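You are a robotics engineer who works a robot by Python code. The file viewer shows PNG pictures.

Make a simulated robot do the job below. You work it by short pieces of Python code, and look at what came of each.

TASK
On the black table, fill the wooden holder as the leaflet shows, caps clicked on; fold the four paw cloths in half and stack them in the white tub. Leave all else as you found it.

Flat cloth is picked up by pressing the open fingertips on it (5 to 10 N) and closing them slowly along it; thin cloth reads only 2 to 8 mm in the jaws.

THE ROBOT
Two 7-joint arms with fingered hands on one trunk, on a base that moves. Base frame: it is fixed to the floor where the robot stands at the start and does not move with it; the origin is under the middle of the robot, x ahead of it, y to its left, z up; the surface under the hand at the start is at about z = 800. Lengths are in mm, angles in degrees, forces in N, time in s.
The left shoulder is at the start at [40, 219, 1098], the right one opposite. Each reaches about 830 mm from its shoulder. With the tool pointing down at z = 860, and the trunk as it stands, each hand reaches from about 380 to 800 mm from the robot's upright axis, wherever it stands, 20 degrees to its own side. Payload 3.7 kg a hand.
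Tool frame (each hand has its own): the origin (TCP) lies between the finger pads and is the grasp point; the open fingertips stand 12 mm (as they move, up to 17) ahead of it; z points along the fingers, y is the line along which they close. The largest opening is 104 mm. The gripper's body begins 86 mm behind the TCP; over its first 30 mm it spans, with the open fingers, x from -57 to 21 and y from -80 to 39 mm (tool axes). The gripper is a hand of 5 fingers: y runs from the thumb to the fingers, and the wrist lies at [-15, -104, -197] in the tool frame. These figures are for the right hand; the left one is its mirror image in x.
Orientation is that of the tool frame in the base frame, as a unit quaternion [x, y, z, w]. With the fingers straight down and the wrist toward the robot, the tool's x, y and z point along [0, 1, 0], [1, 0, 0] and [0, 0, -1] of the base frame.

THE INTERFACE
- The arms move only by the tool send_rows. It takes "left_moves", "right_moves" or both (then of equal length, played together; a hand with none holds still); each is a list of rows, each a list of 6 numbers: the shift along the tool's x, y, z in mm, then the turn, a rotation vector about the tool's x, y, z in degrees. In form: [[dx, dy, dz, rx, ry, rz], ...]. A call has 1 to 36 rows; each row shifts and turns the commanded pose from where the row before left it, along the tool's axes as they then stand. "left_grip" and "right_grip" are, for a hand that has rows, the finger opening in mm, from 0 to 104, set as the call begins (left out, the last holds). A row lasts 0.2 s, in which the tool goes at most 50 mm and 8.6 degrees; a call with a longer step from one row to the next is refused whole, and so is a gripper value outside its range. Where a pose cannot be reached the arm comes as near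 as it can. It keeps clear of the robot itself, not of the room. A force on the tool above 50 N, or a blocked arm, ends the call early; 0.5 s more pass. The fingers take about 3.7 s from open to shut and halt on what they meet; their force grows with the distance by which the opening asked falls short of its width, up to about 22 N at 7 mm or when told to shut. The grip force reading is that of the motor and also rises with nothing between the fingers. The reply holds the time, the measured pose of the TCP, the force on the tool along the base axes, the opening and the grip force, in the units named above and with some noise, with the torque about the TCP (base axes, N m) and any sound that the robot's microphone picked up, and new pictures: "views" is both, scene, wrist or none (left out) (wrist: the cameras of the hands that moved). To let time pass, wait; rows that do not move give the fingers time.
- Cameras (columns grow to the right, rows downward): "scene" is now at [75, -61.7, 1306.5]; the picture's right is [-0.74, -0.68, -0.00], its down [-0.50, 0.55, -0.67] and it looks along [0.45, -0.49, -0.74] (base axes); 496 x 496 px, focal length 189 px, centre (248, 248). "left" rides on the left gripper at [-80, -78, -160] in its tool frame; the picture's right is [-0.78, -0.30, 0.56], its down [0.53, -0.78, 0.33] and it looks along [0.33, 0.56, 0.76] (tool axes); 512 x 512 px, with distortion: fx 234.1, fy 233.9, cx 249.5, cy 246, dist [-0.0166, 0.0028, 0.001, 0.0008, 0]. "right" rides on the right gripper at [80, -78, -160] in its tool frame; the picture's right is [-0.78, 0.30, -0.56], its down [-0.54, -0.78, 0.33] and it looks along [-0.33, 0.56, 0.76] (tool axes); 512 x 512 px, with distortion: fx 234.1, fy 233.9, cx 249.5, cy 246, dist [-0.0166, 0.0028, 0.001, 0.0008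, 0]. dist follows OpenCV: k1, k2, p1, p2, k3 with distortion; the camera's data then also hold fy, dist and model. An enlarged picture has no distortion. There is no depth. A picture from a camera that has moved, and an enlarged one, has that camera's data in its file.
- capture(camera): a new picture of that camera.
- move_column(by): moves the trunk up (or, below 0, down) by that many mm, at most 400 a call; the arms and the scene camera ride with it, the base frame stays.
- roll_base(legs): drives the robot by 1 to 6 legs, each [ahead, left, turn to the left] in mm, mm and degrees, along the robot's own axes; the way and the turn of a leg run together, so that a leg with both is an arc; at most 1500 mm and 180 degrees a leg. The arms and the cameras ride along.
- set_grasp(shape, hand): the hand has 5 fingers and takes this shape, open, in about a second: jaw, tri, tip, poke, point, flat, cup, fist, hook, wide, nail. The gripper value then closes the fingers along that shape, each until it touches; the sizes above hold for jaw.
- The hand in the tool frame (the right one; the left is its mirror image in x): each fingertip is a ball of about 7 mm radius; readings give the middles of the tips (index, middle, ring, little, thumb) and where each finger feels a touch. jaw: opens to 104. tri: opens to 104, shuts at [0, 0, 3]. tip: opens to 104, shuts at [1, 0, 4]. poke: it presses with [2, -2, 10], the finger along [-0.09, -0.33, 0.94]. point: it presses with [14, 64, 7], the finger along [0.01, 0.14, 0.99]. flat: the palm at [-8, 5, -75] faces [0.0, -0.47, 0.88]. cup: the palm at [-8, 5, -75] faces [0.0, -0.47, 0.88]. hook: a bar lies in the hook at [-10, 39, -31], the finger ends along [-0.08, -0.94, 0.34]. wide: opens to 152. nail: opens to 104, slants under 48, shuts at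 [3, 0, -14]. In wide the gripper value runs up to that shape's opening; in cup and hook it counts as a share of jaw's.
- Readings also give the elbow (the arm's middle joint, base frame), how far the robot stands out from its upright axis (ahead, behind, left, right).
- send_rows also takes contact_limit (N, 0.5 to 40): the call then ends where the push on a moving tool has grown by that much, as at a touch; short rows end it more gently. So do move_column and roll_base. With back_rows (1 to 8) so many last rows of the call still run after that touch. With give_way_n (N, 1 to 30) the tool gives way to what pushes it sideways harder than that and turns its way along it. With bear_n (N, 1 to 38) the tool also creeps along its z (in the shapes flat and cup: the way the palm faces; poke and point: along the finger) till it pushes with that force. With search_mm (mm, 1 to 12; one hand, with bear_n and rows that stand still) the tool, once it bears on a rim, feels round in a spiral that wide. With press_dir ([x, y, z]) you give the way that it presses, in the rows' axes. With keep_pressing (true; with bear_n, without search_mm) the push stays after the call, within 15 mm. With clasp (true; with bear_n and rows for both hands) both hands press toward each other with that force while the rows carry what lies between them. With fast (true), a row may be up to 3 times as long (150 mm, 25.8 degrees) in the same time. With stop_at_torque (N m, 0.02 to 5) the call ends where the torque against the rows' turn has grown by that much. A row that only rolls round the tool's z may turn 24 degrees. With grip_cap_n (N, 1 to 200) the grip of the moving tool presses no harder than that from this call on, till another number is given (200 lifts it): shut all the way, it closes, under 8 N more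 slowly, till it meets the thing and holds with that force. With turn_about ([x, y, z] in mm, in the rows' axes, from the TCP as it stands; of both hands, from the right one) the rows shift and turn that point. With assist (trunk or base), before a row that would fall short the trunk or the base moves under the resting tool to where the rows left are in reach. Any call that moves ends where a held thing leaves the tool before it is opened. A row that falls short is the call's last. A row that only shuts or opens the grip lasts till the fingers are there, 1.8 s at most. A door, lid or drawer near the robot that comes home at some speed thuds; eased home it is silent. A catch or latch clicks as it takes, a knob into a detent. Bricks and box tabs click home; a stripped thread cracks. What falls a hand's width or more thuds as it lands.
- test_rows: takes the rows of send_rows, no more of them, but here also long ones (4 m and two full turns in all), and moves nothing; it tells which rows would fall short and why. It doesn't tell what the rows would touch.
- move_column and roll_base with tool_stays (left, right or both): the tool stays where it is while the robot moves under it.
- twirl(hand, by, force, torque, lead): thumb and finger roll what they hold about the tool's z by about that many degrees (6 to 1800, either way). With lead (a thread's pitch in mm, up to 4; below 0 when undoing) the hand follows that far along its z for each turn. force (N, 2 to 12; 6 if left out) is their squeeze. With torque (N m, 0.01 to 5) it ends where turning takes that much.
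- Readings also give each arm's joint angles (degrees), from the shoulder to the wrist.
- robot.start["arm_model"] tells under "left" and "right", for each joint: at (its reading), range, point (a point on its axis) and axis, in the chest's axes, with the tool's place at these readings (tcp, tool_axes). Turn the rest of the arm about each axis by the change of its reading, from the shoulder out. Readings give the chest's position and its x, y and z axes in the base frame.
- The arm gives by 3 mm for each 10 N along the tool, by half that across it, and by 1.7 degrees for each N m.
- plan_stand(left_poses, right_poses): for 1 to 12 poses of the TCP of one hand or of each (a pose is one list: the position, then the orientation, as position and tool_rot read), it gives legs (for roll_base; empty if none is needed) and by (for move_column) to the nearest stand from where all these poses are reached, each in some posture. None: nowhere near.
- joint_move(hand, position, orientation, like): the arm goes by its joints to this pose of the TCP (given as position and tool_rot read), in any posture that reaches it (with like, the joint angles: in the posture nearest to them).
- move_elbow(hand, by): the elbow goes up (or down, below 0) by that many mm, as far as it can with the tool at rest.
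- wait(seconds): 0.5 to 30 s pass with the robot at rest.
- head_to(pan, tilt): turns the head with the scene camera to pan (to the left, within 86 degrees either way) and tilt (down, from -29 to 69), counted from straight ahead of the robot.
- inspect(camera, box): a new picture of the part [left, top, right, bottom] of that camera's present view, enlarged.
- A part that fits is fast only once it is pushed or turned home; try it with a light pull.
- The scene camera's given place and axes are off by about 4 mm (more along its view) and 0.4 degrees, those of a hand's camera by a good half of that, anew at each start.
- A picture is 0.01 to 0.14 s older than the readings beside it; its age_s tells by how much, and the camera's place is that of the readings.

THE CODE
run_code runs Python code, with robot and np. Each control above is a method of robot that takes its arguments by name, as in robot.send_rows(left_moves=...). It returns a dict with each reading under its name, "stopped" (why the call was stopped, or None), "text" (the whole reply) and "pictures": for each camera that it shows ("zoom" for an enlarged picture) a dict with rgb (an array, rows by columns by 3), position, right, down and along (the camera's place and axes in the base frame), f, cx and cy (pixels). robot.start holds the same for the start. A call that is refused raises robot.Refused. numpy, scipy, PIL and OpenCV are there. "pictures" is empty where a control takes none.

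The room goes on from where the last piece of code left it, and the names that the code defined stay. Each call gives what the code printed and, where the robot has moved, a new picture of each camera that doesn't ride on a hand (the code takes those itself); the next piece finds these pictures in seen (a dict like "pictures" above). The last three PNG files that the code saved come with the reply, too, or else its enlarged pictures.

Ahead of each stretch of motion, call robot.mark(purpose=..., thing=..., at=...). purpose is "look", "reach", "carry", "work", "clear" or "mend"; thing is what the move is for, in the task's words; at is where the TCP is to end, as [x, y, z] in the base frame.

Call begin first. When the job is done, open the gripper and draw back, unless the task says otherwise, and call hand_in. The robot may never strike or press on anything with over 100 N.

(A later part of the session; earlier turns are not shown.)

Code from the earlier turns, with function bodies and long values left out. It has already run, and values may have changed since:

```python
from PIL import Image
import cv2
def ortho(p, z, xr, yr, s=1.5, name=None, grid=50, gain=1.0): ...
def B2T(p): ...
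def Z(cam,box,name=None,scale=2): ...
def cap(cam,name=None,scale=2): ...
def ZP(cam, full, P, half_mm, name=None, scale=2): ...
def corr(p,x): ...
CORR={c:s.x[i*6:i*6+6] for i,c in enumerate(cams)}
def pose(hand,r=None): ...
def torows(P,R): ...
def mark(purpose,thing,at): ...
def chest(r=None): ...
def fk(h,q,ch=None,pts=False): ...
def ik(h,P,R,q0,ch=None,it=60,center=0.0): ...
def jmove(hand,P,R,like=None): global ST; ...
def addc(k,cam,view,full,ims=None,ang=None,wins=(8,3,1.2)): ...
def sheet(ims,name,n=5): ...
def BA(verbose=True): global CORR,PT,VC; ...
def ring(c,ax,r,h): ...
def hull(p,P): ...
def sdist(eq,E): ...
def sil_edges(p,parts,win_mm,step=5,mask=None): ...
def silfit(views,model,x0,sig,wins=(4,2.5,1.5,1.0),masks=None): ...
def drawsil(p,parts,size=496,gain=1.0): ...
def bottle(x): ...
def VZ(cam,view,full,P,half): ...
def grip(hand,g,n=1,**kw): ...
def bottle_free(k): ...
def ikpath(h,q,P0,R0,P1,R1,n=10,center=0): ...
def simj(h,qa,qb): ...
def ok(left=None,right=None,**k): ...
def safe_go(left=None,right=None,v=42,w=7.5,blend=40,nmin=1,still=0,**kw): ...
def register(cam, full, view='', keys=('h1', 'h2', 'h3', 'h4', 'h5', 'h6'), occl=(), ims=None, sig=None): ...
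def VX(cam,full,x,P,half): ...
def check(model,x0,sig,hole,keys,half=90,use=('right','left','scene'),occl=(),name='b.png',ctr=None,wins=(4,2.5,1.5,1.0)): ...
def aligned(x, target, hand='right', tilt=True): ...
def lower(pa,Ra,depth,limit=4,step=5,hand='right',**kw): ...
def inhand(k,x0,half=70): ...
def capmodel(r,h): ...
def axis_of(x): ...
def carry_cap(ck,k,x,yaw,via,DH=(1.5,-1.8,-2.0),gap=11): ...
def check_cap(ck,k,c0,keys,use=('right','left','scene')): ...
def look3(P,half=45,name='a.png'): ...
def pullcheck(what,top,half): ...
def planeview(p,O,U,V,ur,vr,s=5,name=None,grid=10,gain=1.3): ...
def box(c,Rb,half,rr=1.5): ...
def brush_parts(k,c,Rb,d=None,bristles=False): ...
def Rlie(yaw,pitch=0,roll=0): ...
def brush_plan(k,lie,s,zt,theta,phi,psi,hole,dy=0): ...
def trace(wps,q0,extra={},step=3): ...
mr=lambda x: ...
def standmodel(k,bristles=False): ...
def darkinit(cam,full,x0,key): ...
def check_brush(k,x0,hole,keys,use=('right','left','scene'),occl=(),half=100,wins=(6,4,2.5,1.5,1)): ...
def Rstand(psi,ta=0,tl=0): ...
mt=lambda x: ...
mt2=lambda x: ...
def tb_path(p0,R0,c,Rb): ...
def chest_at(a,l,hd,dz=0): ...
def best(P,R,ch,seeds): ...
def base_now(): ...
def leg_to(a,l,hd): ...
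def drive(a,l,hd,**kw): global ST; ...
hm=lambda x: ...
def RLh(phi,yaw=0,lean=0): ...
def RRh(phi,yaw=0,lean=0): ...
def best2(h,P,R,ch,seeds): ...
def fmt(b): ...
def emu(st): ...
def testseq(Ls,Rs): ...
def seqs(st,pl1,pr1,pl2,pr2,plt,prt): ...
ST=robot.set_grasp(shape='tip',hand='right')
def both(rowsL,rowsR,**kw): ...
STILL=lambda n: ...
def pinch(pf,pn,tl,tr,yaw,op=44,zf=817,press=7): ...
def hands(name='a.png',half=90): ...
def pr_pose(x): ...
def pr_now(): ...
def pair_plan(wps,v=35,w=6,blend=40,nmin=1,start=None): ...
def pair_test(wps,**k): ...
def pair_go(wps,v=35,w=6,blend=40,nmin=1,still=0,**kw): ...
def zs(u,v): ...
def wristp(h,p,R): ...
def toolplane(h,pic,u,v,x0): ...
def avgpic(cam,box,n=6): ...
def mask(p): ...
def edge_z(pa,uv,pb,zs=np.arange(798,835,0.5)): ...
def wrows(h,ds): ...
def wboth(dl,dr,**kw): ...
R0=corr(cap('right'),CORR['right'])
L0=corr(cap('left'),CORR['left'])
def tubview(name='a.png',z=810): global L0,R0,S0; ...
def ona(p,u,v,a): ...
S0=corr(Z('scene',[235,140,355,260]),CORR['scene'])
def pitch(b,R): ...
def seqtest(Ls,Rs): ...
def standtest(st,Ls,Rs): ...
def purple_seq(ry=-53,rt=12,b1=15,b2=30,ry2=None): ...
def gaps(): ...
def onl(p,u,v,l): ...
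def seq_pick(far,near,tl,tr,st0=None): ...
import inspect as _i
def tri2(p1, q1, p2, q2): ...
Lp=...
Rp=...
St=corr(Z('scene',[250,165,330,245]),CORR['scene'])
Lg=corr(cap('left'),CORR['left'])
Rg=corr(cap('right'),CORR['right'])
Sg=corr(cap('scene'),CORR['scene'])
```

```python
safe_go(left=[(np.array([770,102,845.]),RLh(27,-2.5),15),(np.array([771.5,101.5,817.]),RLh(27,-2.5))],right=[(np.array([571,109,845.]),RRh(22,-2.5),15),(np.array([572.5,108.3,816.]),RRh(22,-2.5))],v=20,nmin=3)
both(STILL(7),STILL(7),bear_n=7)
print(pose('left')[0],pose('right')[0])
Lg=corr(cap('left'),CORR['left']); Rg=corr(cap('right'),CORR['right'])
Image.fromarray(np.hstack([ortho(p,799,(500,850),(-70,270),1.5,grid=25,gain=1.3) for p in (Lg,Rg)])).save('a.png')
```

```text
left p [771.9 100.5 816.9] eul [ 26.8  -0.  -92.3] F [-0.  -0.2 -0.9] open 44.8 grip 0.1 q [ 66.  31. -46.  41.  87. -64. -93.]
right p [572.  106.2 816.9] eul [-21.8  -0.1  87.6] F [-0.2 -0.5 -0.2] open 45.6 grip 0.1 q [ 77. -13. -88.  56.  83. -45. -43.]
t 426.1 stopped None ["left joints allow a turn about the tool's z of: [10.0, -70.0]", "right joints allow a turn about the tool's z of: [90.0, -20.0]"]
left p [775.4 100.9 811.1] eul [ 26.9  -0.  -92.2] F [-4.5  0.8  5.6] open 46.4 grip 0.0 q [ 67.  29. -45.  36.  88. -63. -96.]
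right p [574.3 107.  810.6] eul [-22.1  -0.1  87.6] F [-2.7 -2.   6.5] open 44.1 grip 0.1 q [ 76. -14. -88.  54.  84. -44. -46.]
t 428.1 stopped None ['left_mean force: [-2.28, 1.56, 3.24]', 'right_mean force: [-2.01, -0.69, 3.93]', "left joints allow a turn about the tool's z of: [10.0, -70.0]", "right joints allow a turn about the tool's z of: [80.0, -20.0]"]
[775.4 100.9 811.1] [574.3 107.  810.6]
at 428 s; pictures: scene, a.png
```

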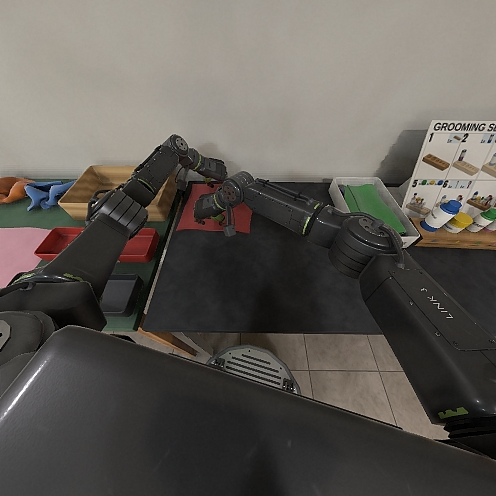

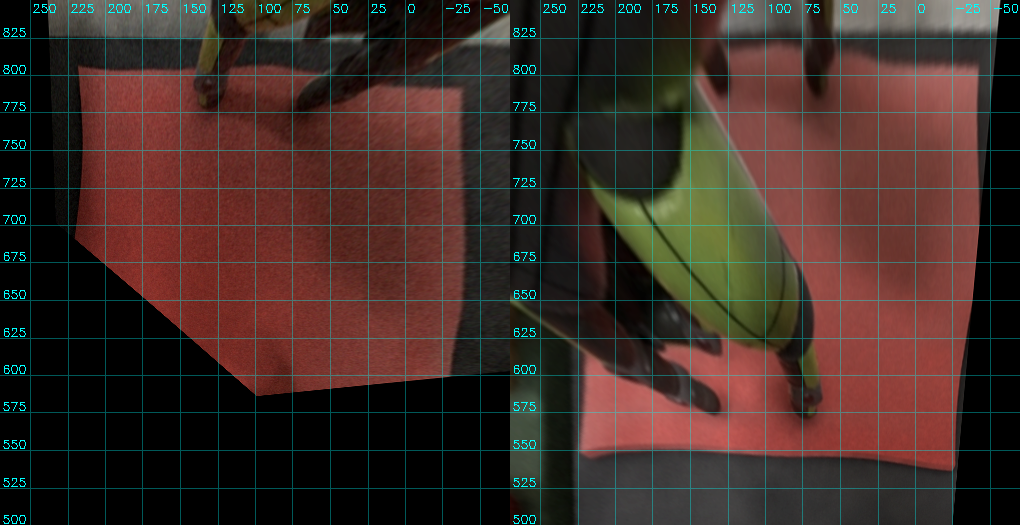

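```python
both(STILL(9),STILL(9),left_grip=0,right_grip=0,bear_n=7,grip_cap_n=16)
print(gaps(),pr_now())
hands('a.png',110)
Lg=corr(cap('left'),CORR['left']); Rg=corr(cap('right'),CORR['right'])
Image.fromarray(np.hstack([ortho(p,799,(500,850),(-70,270),1.5,grid=25,gain=1.3) for p in (Lg,Rg)])).save('b.png')
```

```text
left p [776.6 100.7 811.9] eul [ 26.9  -0.  -92.2] F [-4.   1.6  6.3] open 0.0 grip 16.0 q [ 67.  29. -45.  36.  87. -63. -96.]
right p [578.6 108.8 811.7] eul [-22.4  -0.5  87.5] F [ 5.6  2.1 10.4] open 8.7 grip 16.2 q [ 76. -14. -88.  53.  84. -44. -46.]
t 432.1 stopped None ['left_mean force: [-3.5, 2.42, 7.02]', 'right_mean force: [6.84, 0.45, 10.45]', "left joints allow a turn about the tool's z of: [10.0, -70.0]", "right joints allow a turn about the tool's z of: [80.0, -20.0]"]
left [-2.5 -3.   1.8] [  0.3 -17.4   4.2]
right [9.8 1.4 2.2] [  2.8 -10.8   1.5]
[14.9, 14.1] [677.6 104.7 811.8  -2.3 198.2  26.9  22.4   0.2]
at 432 s; pictures: scene, a.png, b.png
```

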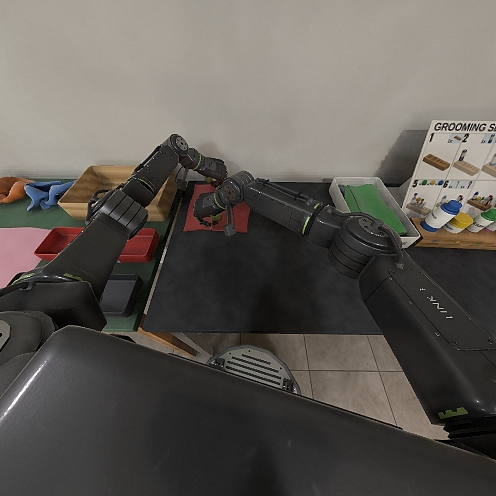

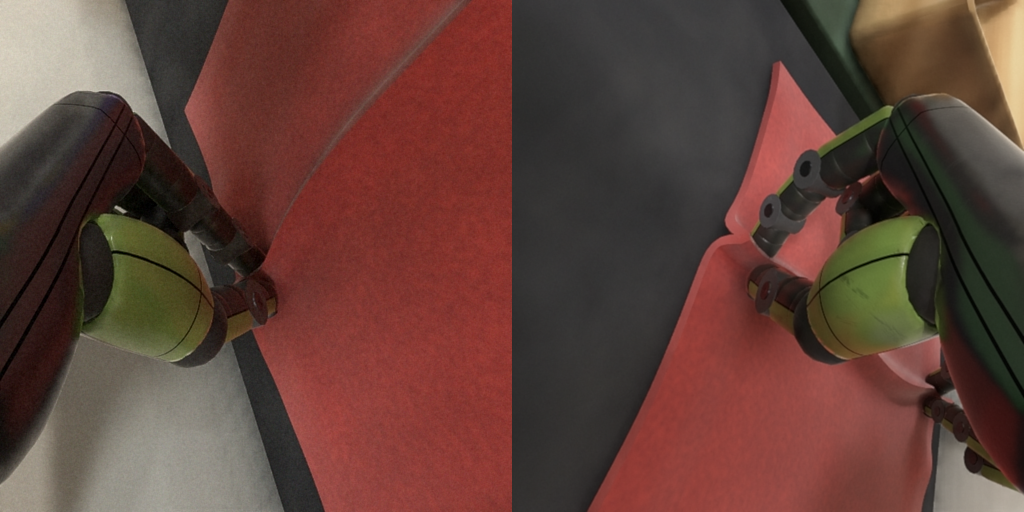

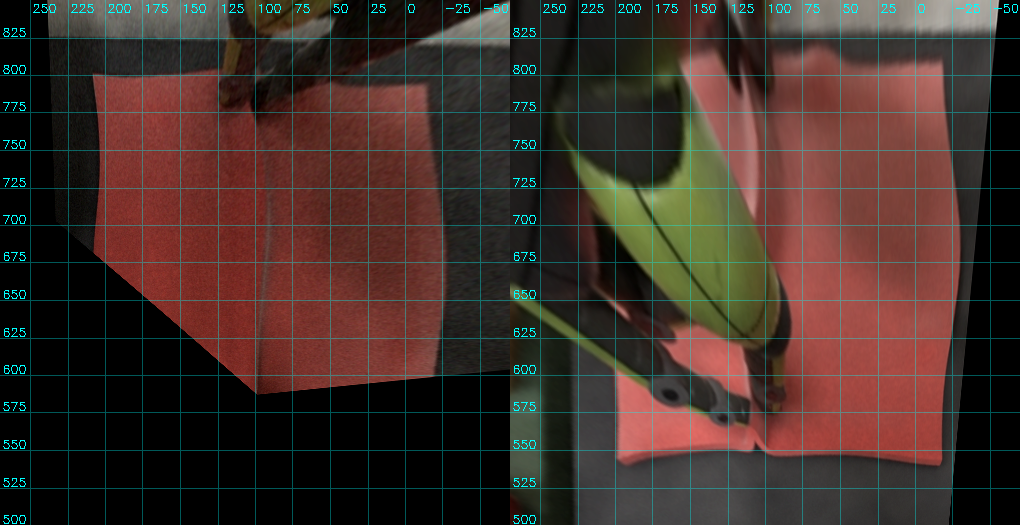

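```python
mark('carry','red paw cloth',[734,-478,880])
P=pr_now()
wps=[[P[0]-2,P[1],870,P[3],200,27,22.2,0,30],[P[0]-15,P[1]-5,955,P[3],202,28,21,0]]
print(pair_test(wps,v=25))
pair_go(wps,v=25)
print(gaps(),pr_now())
ims=[cap(c)['rgb'] for c in('left','right')]
Image.fromarray(np.hstack(ims)).resize((1536,768)).save('a.png')
```

```text
(8, ['every row is in reach'])
left p [763.1  95.3 949.5] eul [ 28.2   0.  -92.4] F [-0.1 -0.  -1.2] open 0.0 grip 16.2 q [ 76.  35. -45.  52.  84. -74. -80.]
right p [560.7 102.9 948.5] eul [-20.8   0.5  87.7] F [ 0.7 -0.7 -0.3] open 3.0 grip 15.8 q [ 92. -11. -84.  62.  92. -54. -38.]
t 434.6 stopped None ["left joints allow a turn about the tool's z of: [20.0, -70.0]", "right joints allow a turn about the tool's z of: [100.0, -20.0]"]
left [-2.5 -3.   1.8] [  0.3 -17.4   4.2]
right [1.8 3.  3.8] [ -1.8 -11.1   2.6]
[14.9, 14.6] [661.9  99.1 949.   -2.1 202.5  28.2  20.7   1. ]
at 435 s; pictures: scene, a.png
```

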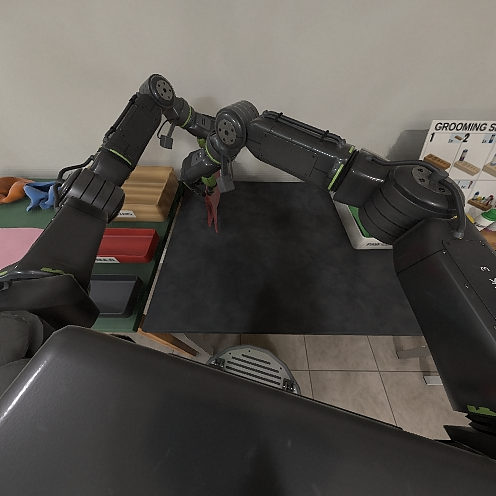

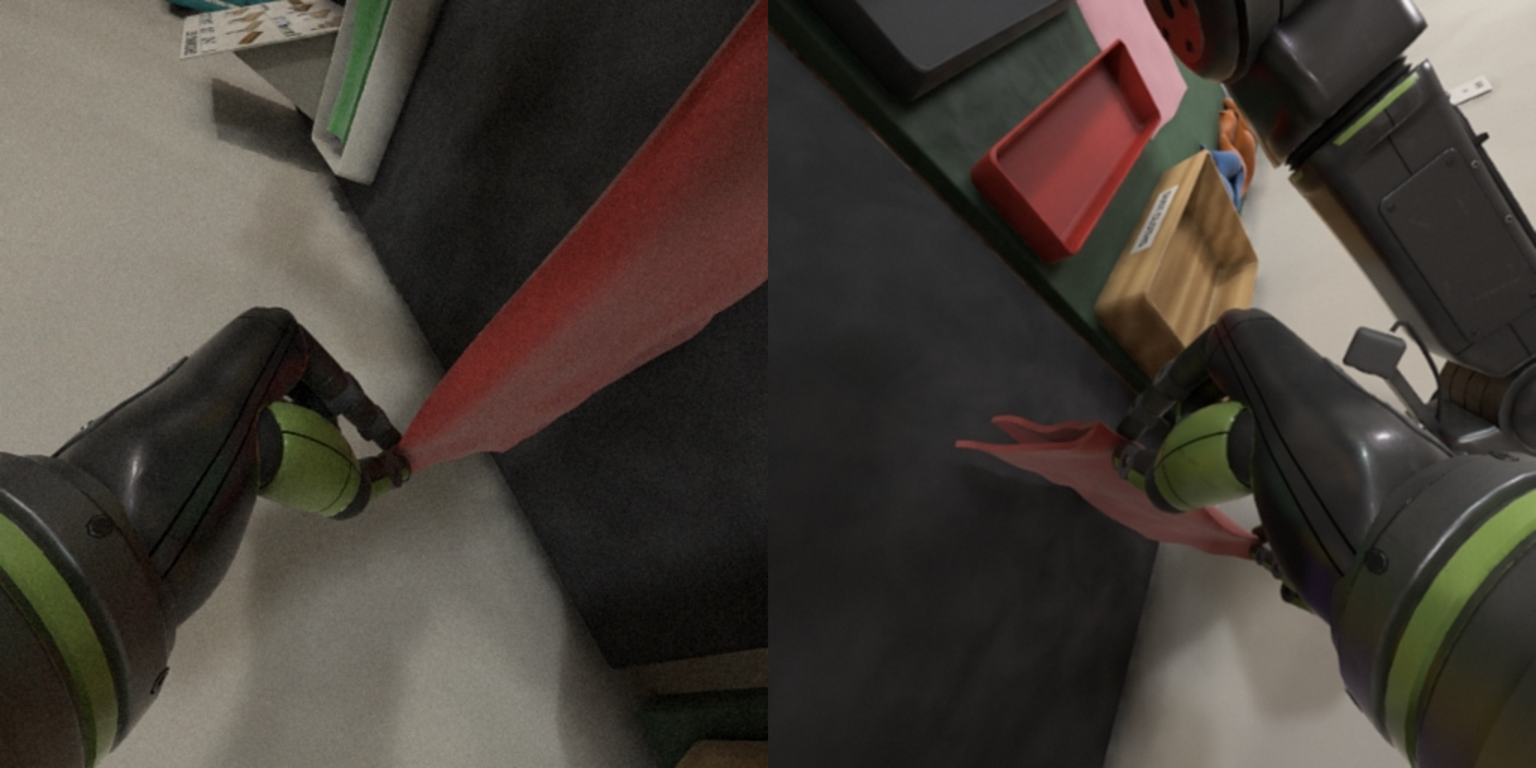

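```python
wps=[[620,-66,1015,-2.5,202,35,15,10]]
print(pair_test(wps,v=35))
pair_go(wps,v=35)
print(gaps(),pr_now(),B2T(ST['right_elbow']))
assert min(gaps())>12
drive(33,-297,-15)
print(gaps(),pr_now())
tubview('c.png',840)
Image.fromarray(np.hstack([ortho(L0,903,(480,800),(-440,-310),2.5,grid=10,gain=1.4),ortho(S0,872,(480,800),(-440,-310),2.5,grid=10,gain=1.4),ortho(R0,875,(480,800),(-440,-310),2.5,grid=10,gain=1.6)])).save('a.png')
Image.fromarray(np.hstack([cv2.resize(Z('scene',[250,165,330,245])['rgb'],(750,750)),cv2.resize(Z('right',[110,240,330,460])['rgb'],(750,750))])).save('b.png')
```

```text
(8, ['every row is in reach'])
left p [ 719.6  -70.3 1020.5] eul [ 34.8  -0.  -92.6] F [-0.3 -0.  -1.1] open 0.0 grip 15.9 q [ 81.  24. -52.  67.  72. -69. -55.]
right p [ 518.3  -61.9 1009.5] eul [-15.   -0.   87.6] F [ 0.9 -0.5  0. ] open 3.0 grip 15.8 q [ 96.  17. -79.  83. 106. -65. -40.]
t 439.5 stopped None ["left joints allow a turn about the tool's z of: [40.0, -60.0]", "right joints allow a turn about the tool's z of: [210.0, -90.0]"]
left [-2.5 -3.   1.8] [  0.3 -17.4   4.2]
right [1.8 3.  3.8] [ -1.8 -11.1   2.6]
[14.9, 14.6] [ 618.9  -66.1 1015.    -2.4  201.4   34.7   15.    11. ] [ 288.  -381.5 1136. ]
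left [-2.5 -3.   1.8] [  0.3 -17.4   4.2]
right [1.8 3.  3.8] [ -1.8 -11.1   2.6]
left p [ 728.6 -359.6 1020.5] eul [ 34.8  -0.  -93. ] F [-0.4  0.1 -1.5] open 0.0 grip 16.2 q [ 81.  24. -52.  67.  72. -69. -55.]
right p [ 527.6 -350.2 1009.4] eul [-14.9  -0.1  87.3] F [ 0.5 -0.4 -0.7] open 3.0 grip 15.8 q [ 96.  17. -79.  83. 106. -65. -40.]
t 442.1 stopped None []
leg [  82.4 -278.1   -0.4] base [  32.9 -296.8] -15.0 elbows [ 444.8  -61.6 1065. ] [ 295.  -667.3 1135.9] [710.0, 380.0, 410.0, 360.0]
left [-2.5 -3.   1.8] [  0.  -16.4   3.9]
right [1.8 3.  3.8] [ -1.8 -11.1   2.6]
[13.8, 14.6] [ 628.1 -354.9 1014.9   -2.7  201.3   34.8   14.9   11.1]
at 443 s; pictures: scene, c.png, a.png, b.png
```

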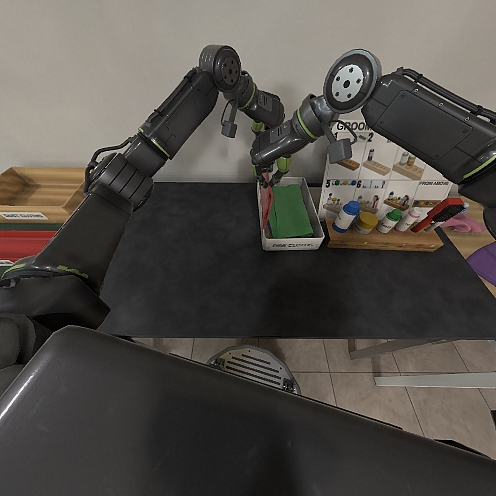

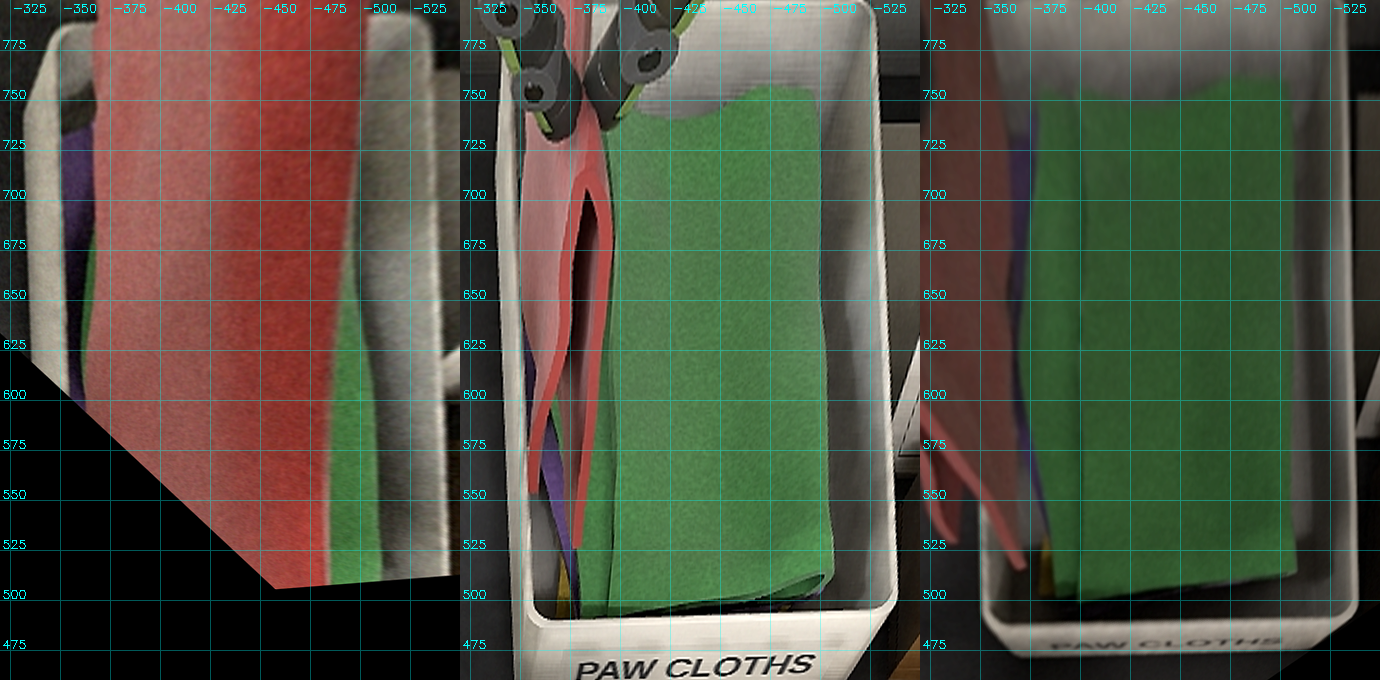

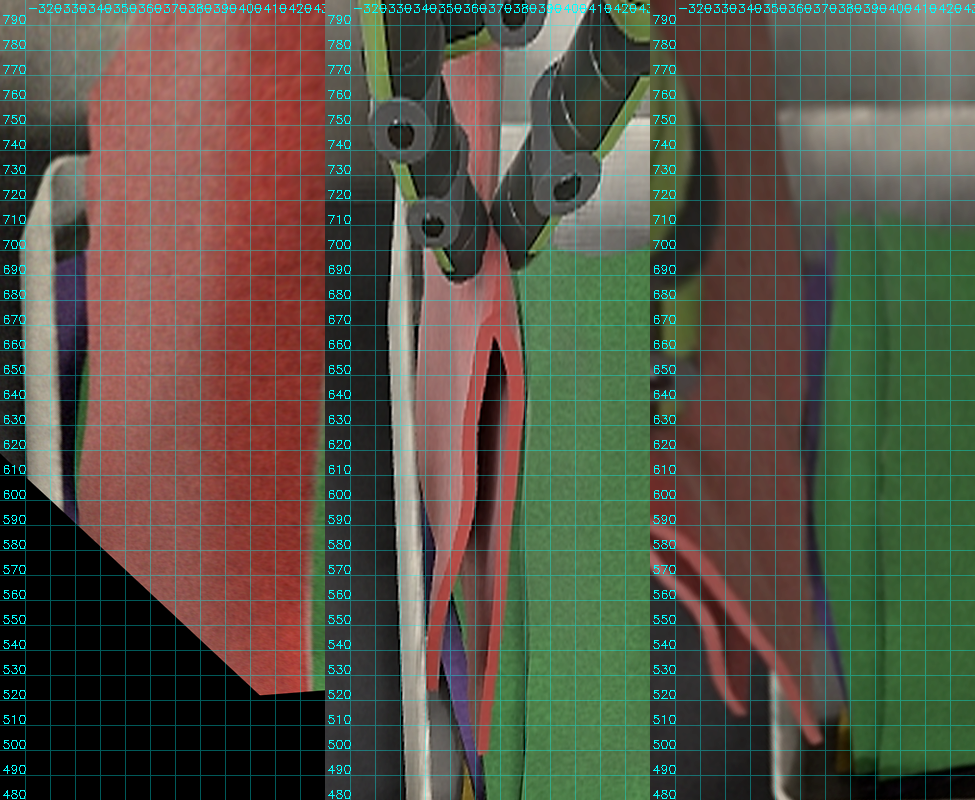

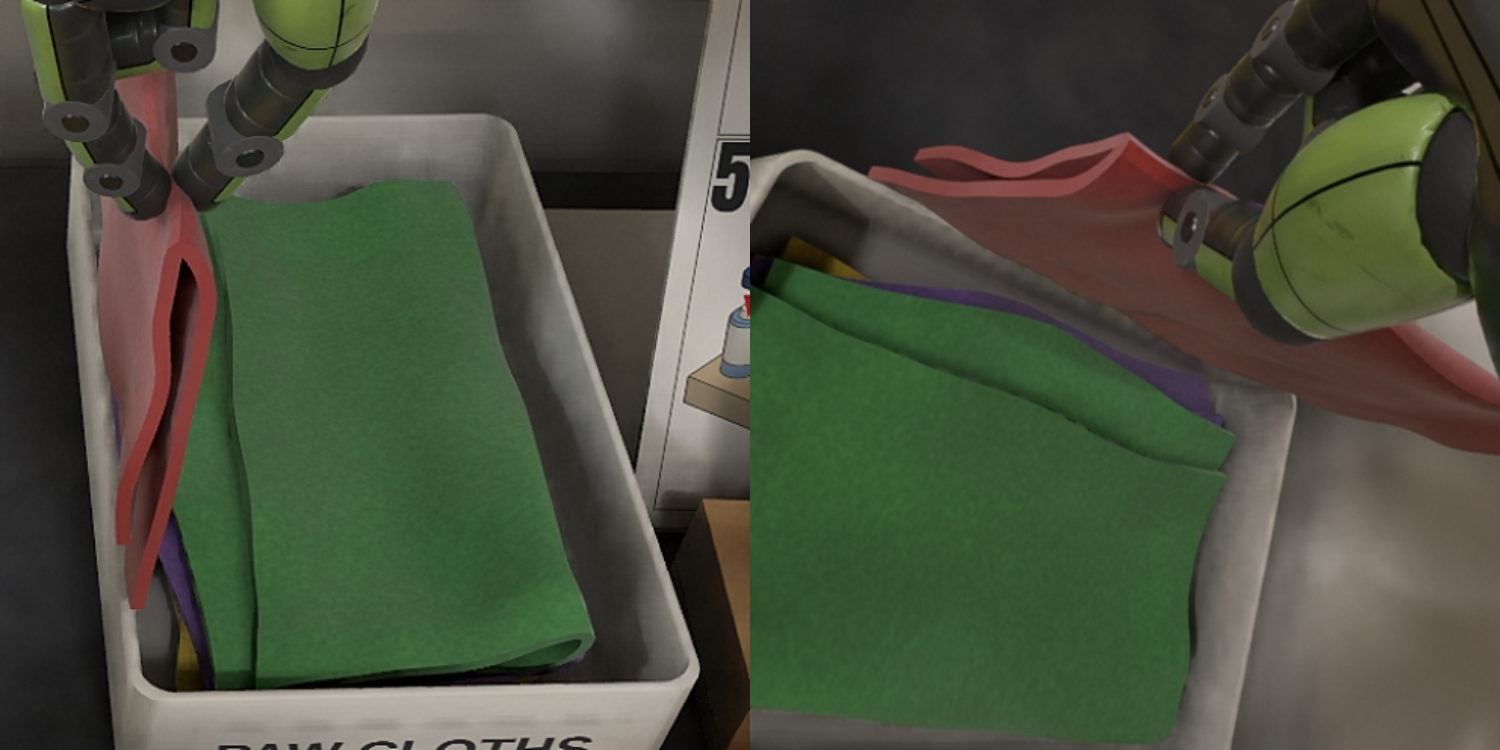

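```python
wps=[[631,-363,995,-2.5,201,37,14,18,10],[631,-363,973,-2.5,200.5,38,15,23,6],[631,-386.5,967,-1,200.5,37.5,14.5,20,10],[631,-408,962,0.5,201,37,14,16]]
print(pair_test(wps,v=11))
pair_go(wps,v=11)
print(gaps(),pr_now())
tubview('a.png',838)
Image.fromarray(np.hstack([cv2.resize(Z('scene',[250,165,330,245])['rgb'],(750,750)),np.clip(cv2.resize(ZP('right',R0,np.array([580,-405,850.]),110)['rgb'],(750,750)).astype(float)*1.3,0,255).astype(np.uint8)])).save('b.png')
```

```text
(11, ['every row is in reach'])
left p [ 731.4 -406.1  969.4] eul [ 37.2  -0.1 -89.7] F [-0.3 -0.2 -1.4] open 0.0 grip 16.0 q [ 77.  19. -55.  66.  62. -61. -49.]
right p [ 531.  -408.6  954. ] eul [-13.9   0.1  90.3] F [ 0.4 -0.5  0. ] open 3.0 grip 15.8 q [ 90.  24. -80.  84. 107. -66. -52.]
t 447.8 stopped None ["left joints allow a turn about the tool's z of: [40.0, -50.0]", "right joints allow a turn about the tool's z of: [210.0, -120.0]"]
left [-2.5 -3.   1.8] [  0.  -16.4   3.9]
right [1.8 3.  3.8] [ -1.8 -11.1   2.6]
[13.8, 14.6] [ 631.2 -407.4  961.7    0.7  200.4   37.2   13.9   15.4]
at 448 s; pictures: scene, a.png, b.png
```

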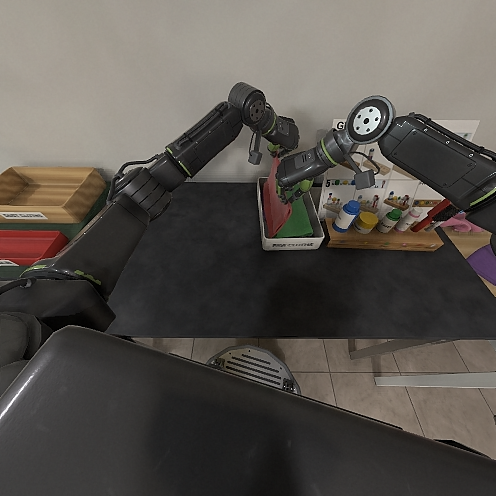

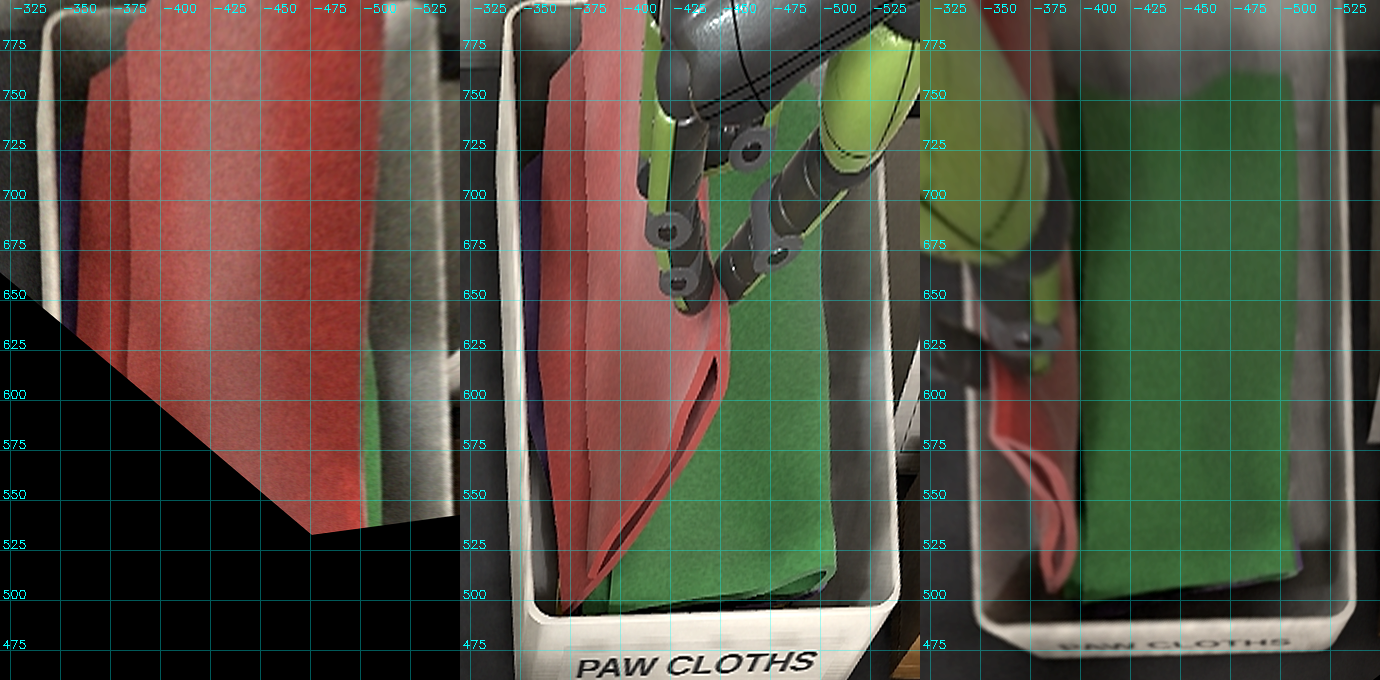

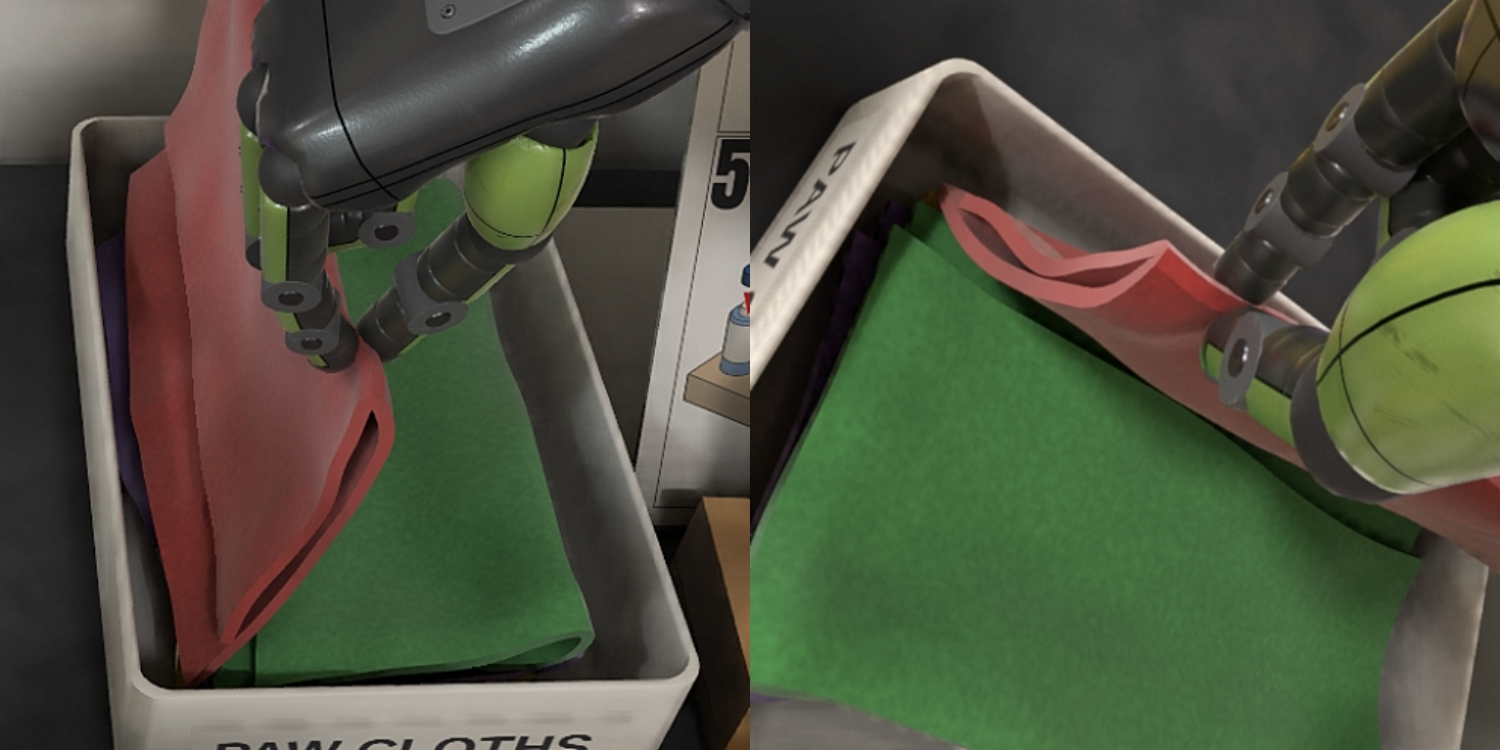

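```python
wps=[[631,-415,963,0,201,37,14,16,2],[631,-391,956,-1,201,36.5,14.5,16,8],[631,-391,942,-1.5,201,35.5,15,15,6],[631,-400,930,-1.5,201.5,34.5,15.5,14]]
print(pair_test(wps,v=9))
pair_go(wps,v=9)
print(gaps(),pr_now())
tubview('a.png',840)
Image.fromarray(np.hstack([cv2.resize(Z('scene',[250,165,330,245])['rgb'],(750,750)),cv2.resize(ZP('left',L0,np.array([680,-385,850.]),100)['rgb'],(750,750))])).save('b.png')
```

```text
(9, ['every row is in reach'])
left p [ 731.7 -402.8  937. ] eul [ 34.6  -0.2 -91.2] F [-0.  -0.2 -0.7] open 0.0 grip 15.9 q [ 74.  19. -55.  64.  65. -60. -53.]
right p [ 530.  -396.8  922.8] eul [-15.8  -0.2  88.6] F [ 0.7 -0.6 -0.1] open 3.0 grip 16.3 q [ 87.  24. -81.  88. 102. -60. -49.]
t 449.9 stopped None ["left joints allow a turn about the tool's z of: [40.0, -60.0]", "right joints allow a turn about the tool's z of: [200.0, -130.0]"]
left [-2.5 -3.   1.8] [  0.  -16.4   3.9]
right [1.8 3.  3.8] [ -1.8 -11.1   2.6]
[13.8, 14.6] [ 630.8 -399.8  929.9   -1.7  201.8   34.6   15.8   14.2]
at 450 s; pictures: scene, a.png, b.png
```

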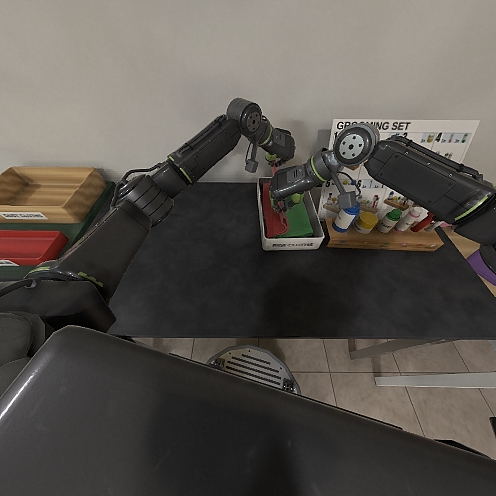

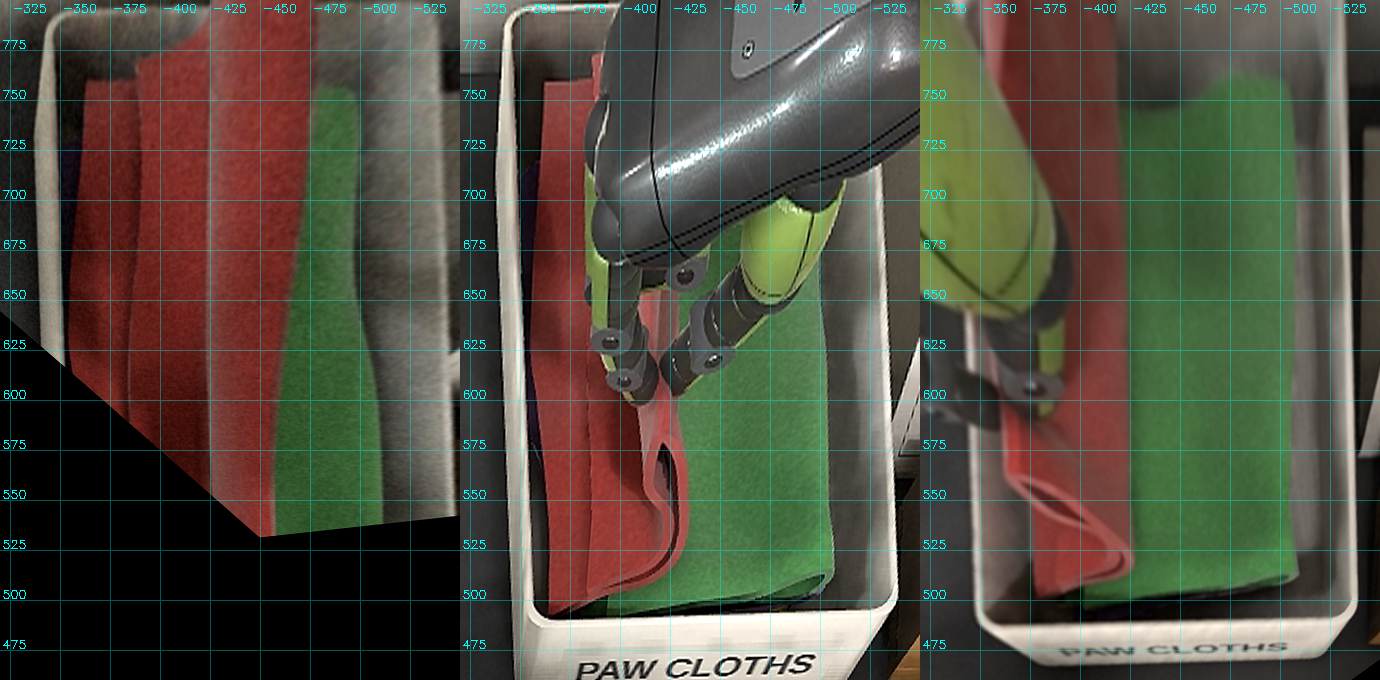

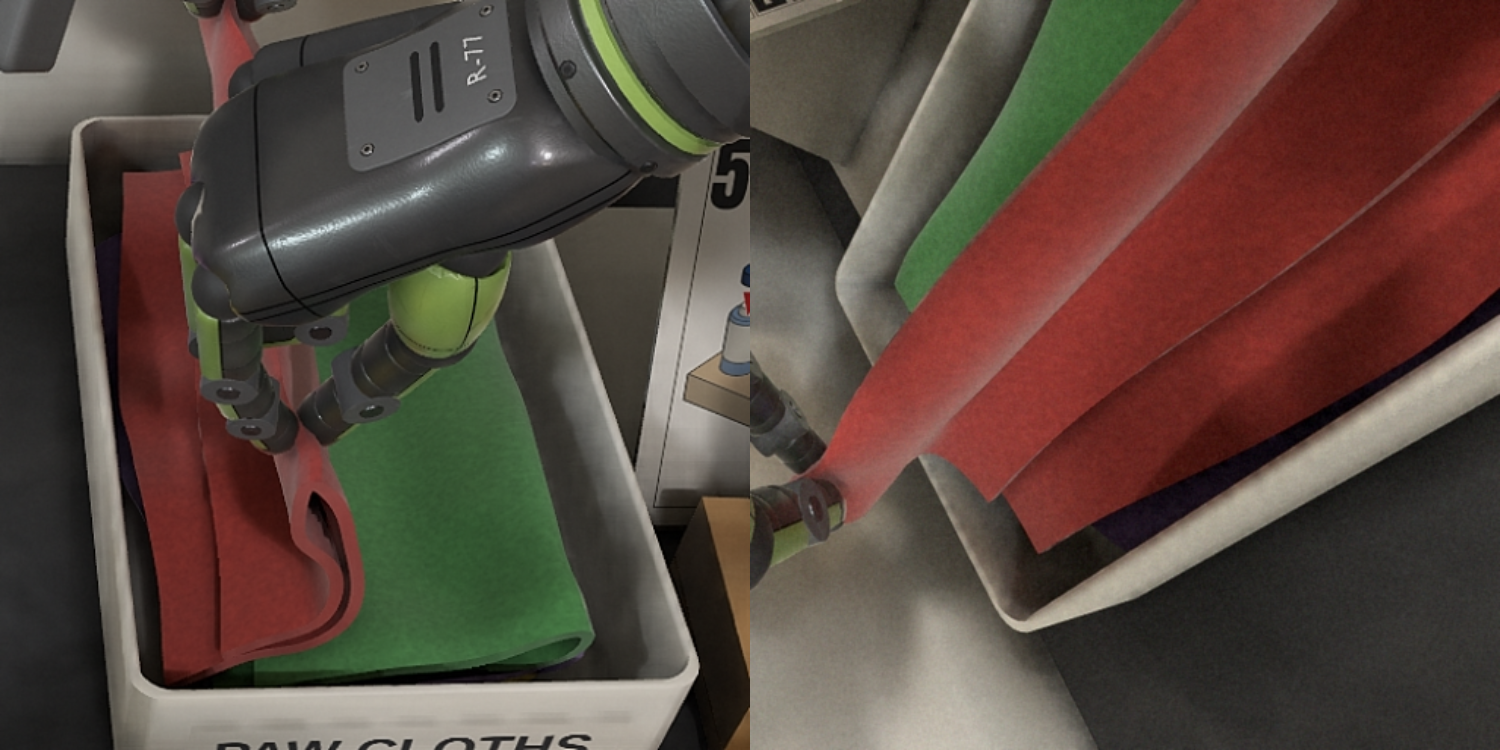

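```python
mark('mend','red paw cloth',[731,-400,973])
wps=[[631,-412,953,-1,201,36,14.5,16,12],[631,-429,964,-1,201,37,14,18,2],[631,-396,965,-2.5,201,37,14,18]]
print(pair_test(wps,v=11))
pair_go(wps,v=11)
print(gaps(),pr_now())
tubview('a.png',838)
Image.fromarray(np.hstack([cv2.resize(Z('scene',[250,165,330,245])['rgb'],(750,750)),np.clip(cv2.resize(ZP('right',R0,np.array([580,-405,850.]),110)['rgb'],(750,750)).astype(float)*1.3,0,255).astype(np.uint8)])).save('b.png')
```

```text
(10, ['every row is in reach'])
left p [ 731.5 -400.2  974.3] eul [ 36.7   0.3 -92.5] F [-0.8 -0.8 -1.4] open 0.0 grip 15.6 q [ 78.  19. -55.  65.  66. -62. -54.]
right p [ 530.9 -391.4  956.3] eul [-14.    0.1  87.4] F [ 0.8 -0.9 -0.5] open 3.0 grip 16.0 q [ 91.  22. -81.  85. 105. -63. -47.]
t 452.4 stopped None ["left joints allow a turn about the tool's z of: [40.0, -50.0]", "right joints allow a turn about the tool's z of: [200.0, -130.0]"]
left [-2.5 -3.   1.8] [  0.  -16.4   3.9]
right [1.8 3.  3.8] [ -1.8 -11.1   2.6]
[13.8, 14.6] [ 631.2 -395.8  965.3   -2.5  200.8   36.6   14.    18. ]
at 453 s; pictures: scene, a.png, b.png
```

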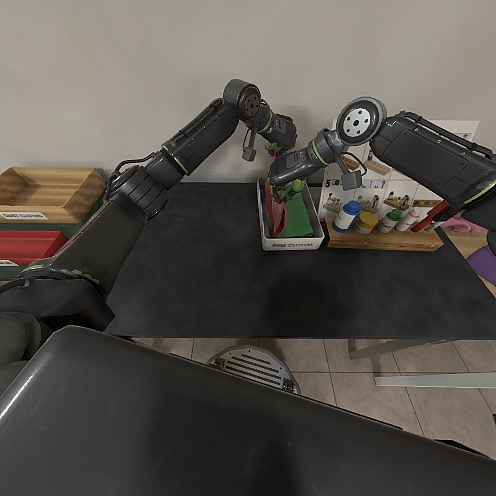

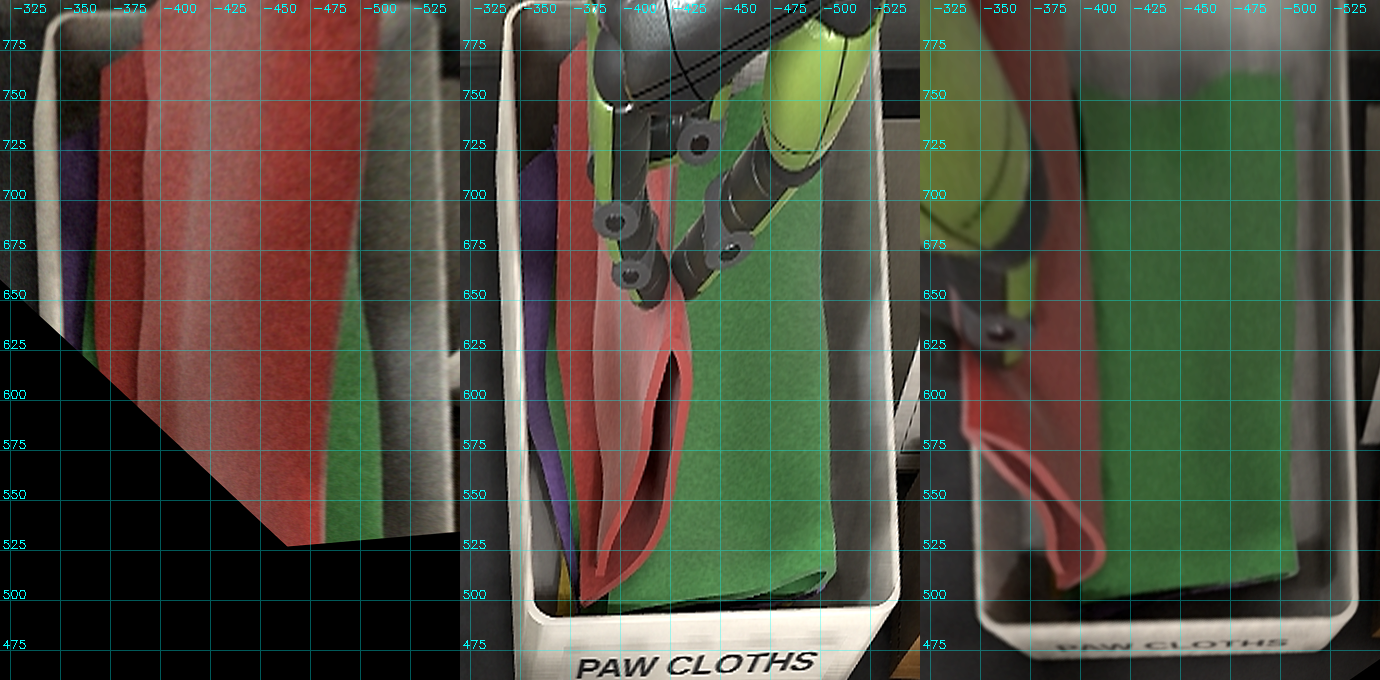

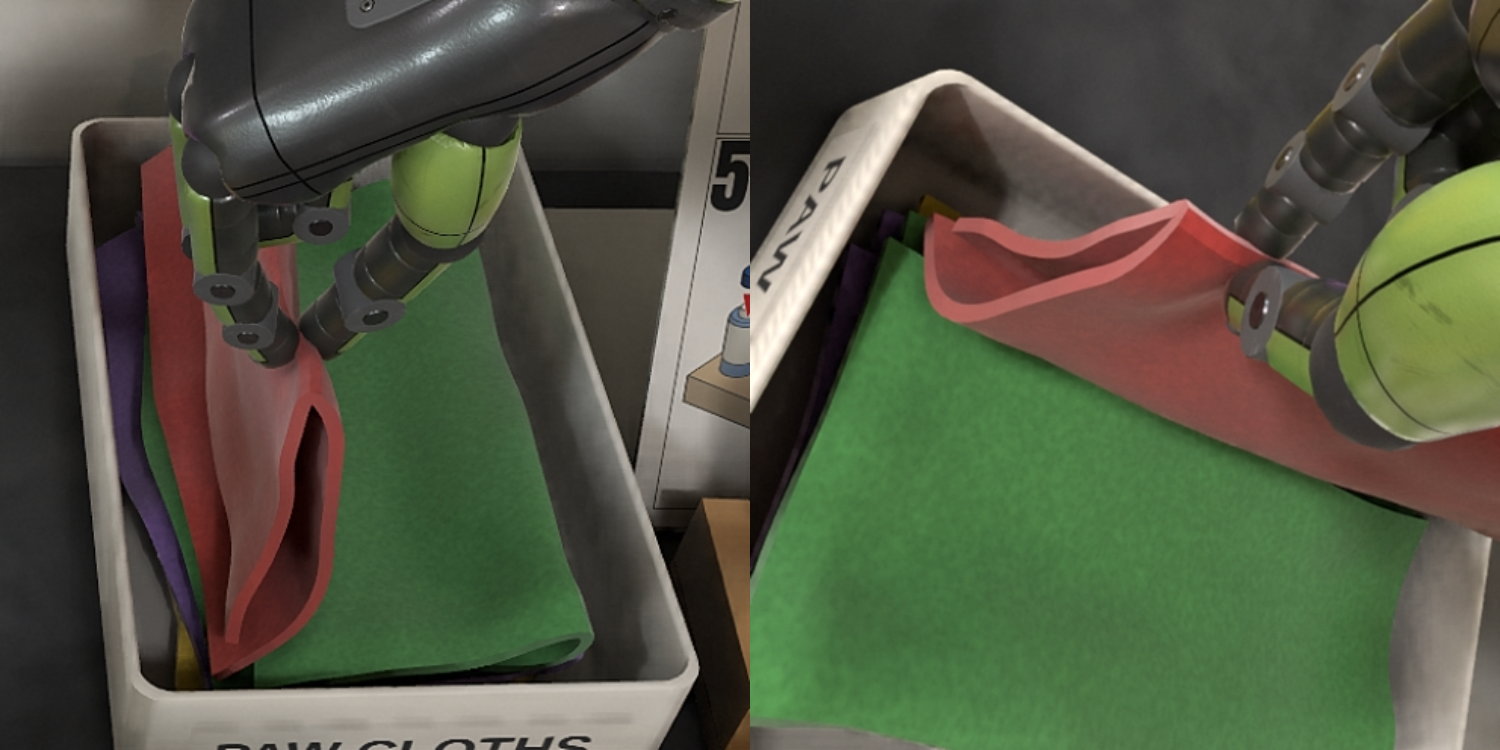

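```python
mark('carry','red paw cloth',[733,-475,875])
wps=[[631,-388,956,-0.5,201,36.5,14.5,17,5],[631,-388,944,-0.5,201,36,15,16,6],[631,-402,929,-1.5,201.5,34.5,15.5,14]]
pair_go(wps,v=8)
print(gaps(),pr_now())
tubview('a.png',840)
Image.fromarray(np.hstack([cv2.resize(Z('scene',[250,165,330,245])['rgb'],(750,750)),cv2.resize(ZP('left',L0,np.array([680,-385,850.]),100)['rgb'],(750,750))])).save('b.png')
```

```text
left p [ 731.4 -405.1  935.1] eul [ 34.7  -0.1 -91.6] F [-0.2 -0.1 -0.8] open 0.0 grip 16.3 q [ 74.  18. -55.  64.  65. -59. -53.]
right p [ 530.3 -399.3  921.5] eul [-15.3  -0.2  88.7] F [ 0.3 -0.5 -0.2] open 3.0 grip 15.8 q [ 87.  24. -82.  87. 103. -60. -50.]
t 454.7 stopped None ["left joints allow a turn about the tool's z of: [40.0, -60.0]", "right joints allow a turn about the tool's z of: [200.0, -130.0]"]
left [-2.5 -3.   1.8] [  0.  -16.4   3.9]
right [1.8 3.  3.8] [ -1.8 -11.1   2.6]
[13.8, 14.6] [ 630.8 -402.2  928.3   -1.6  201.2   34.7   15.3   13.6]
at 455 s; pictures: scene, a.png, b.png
```

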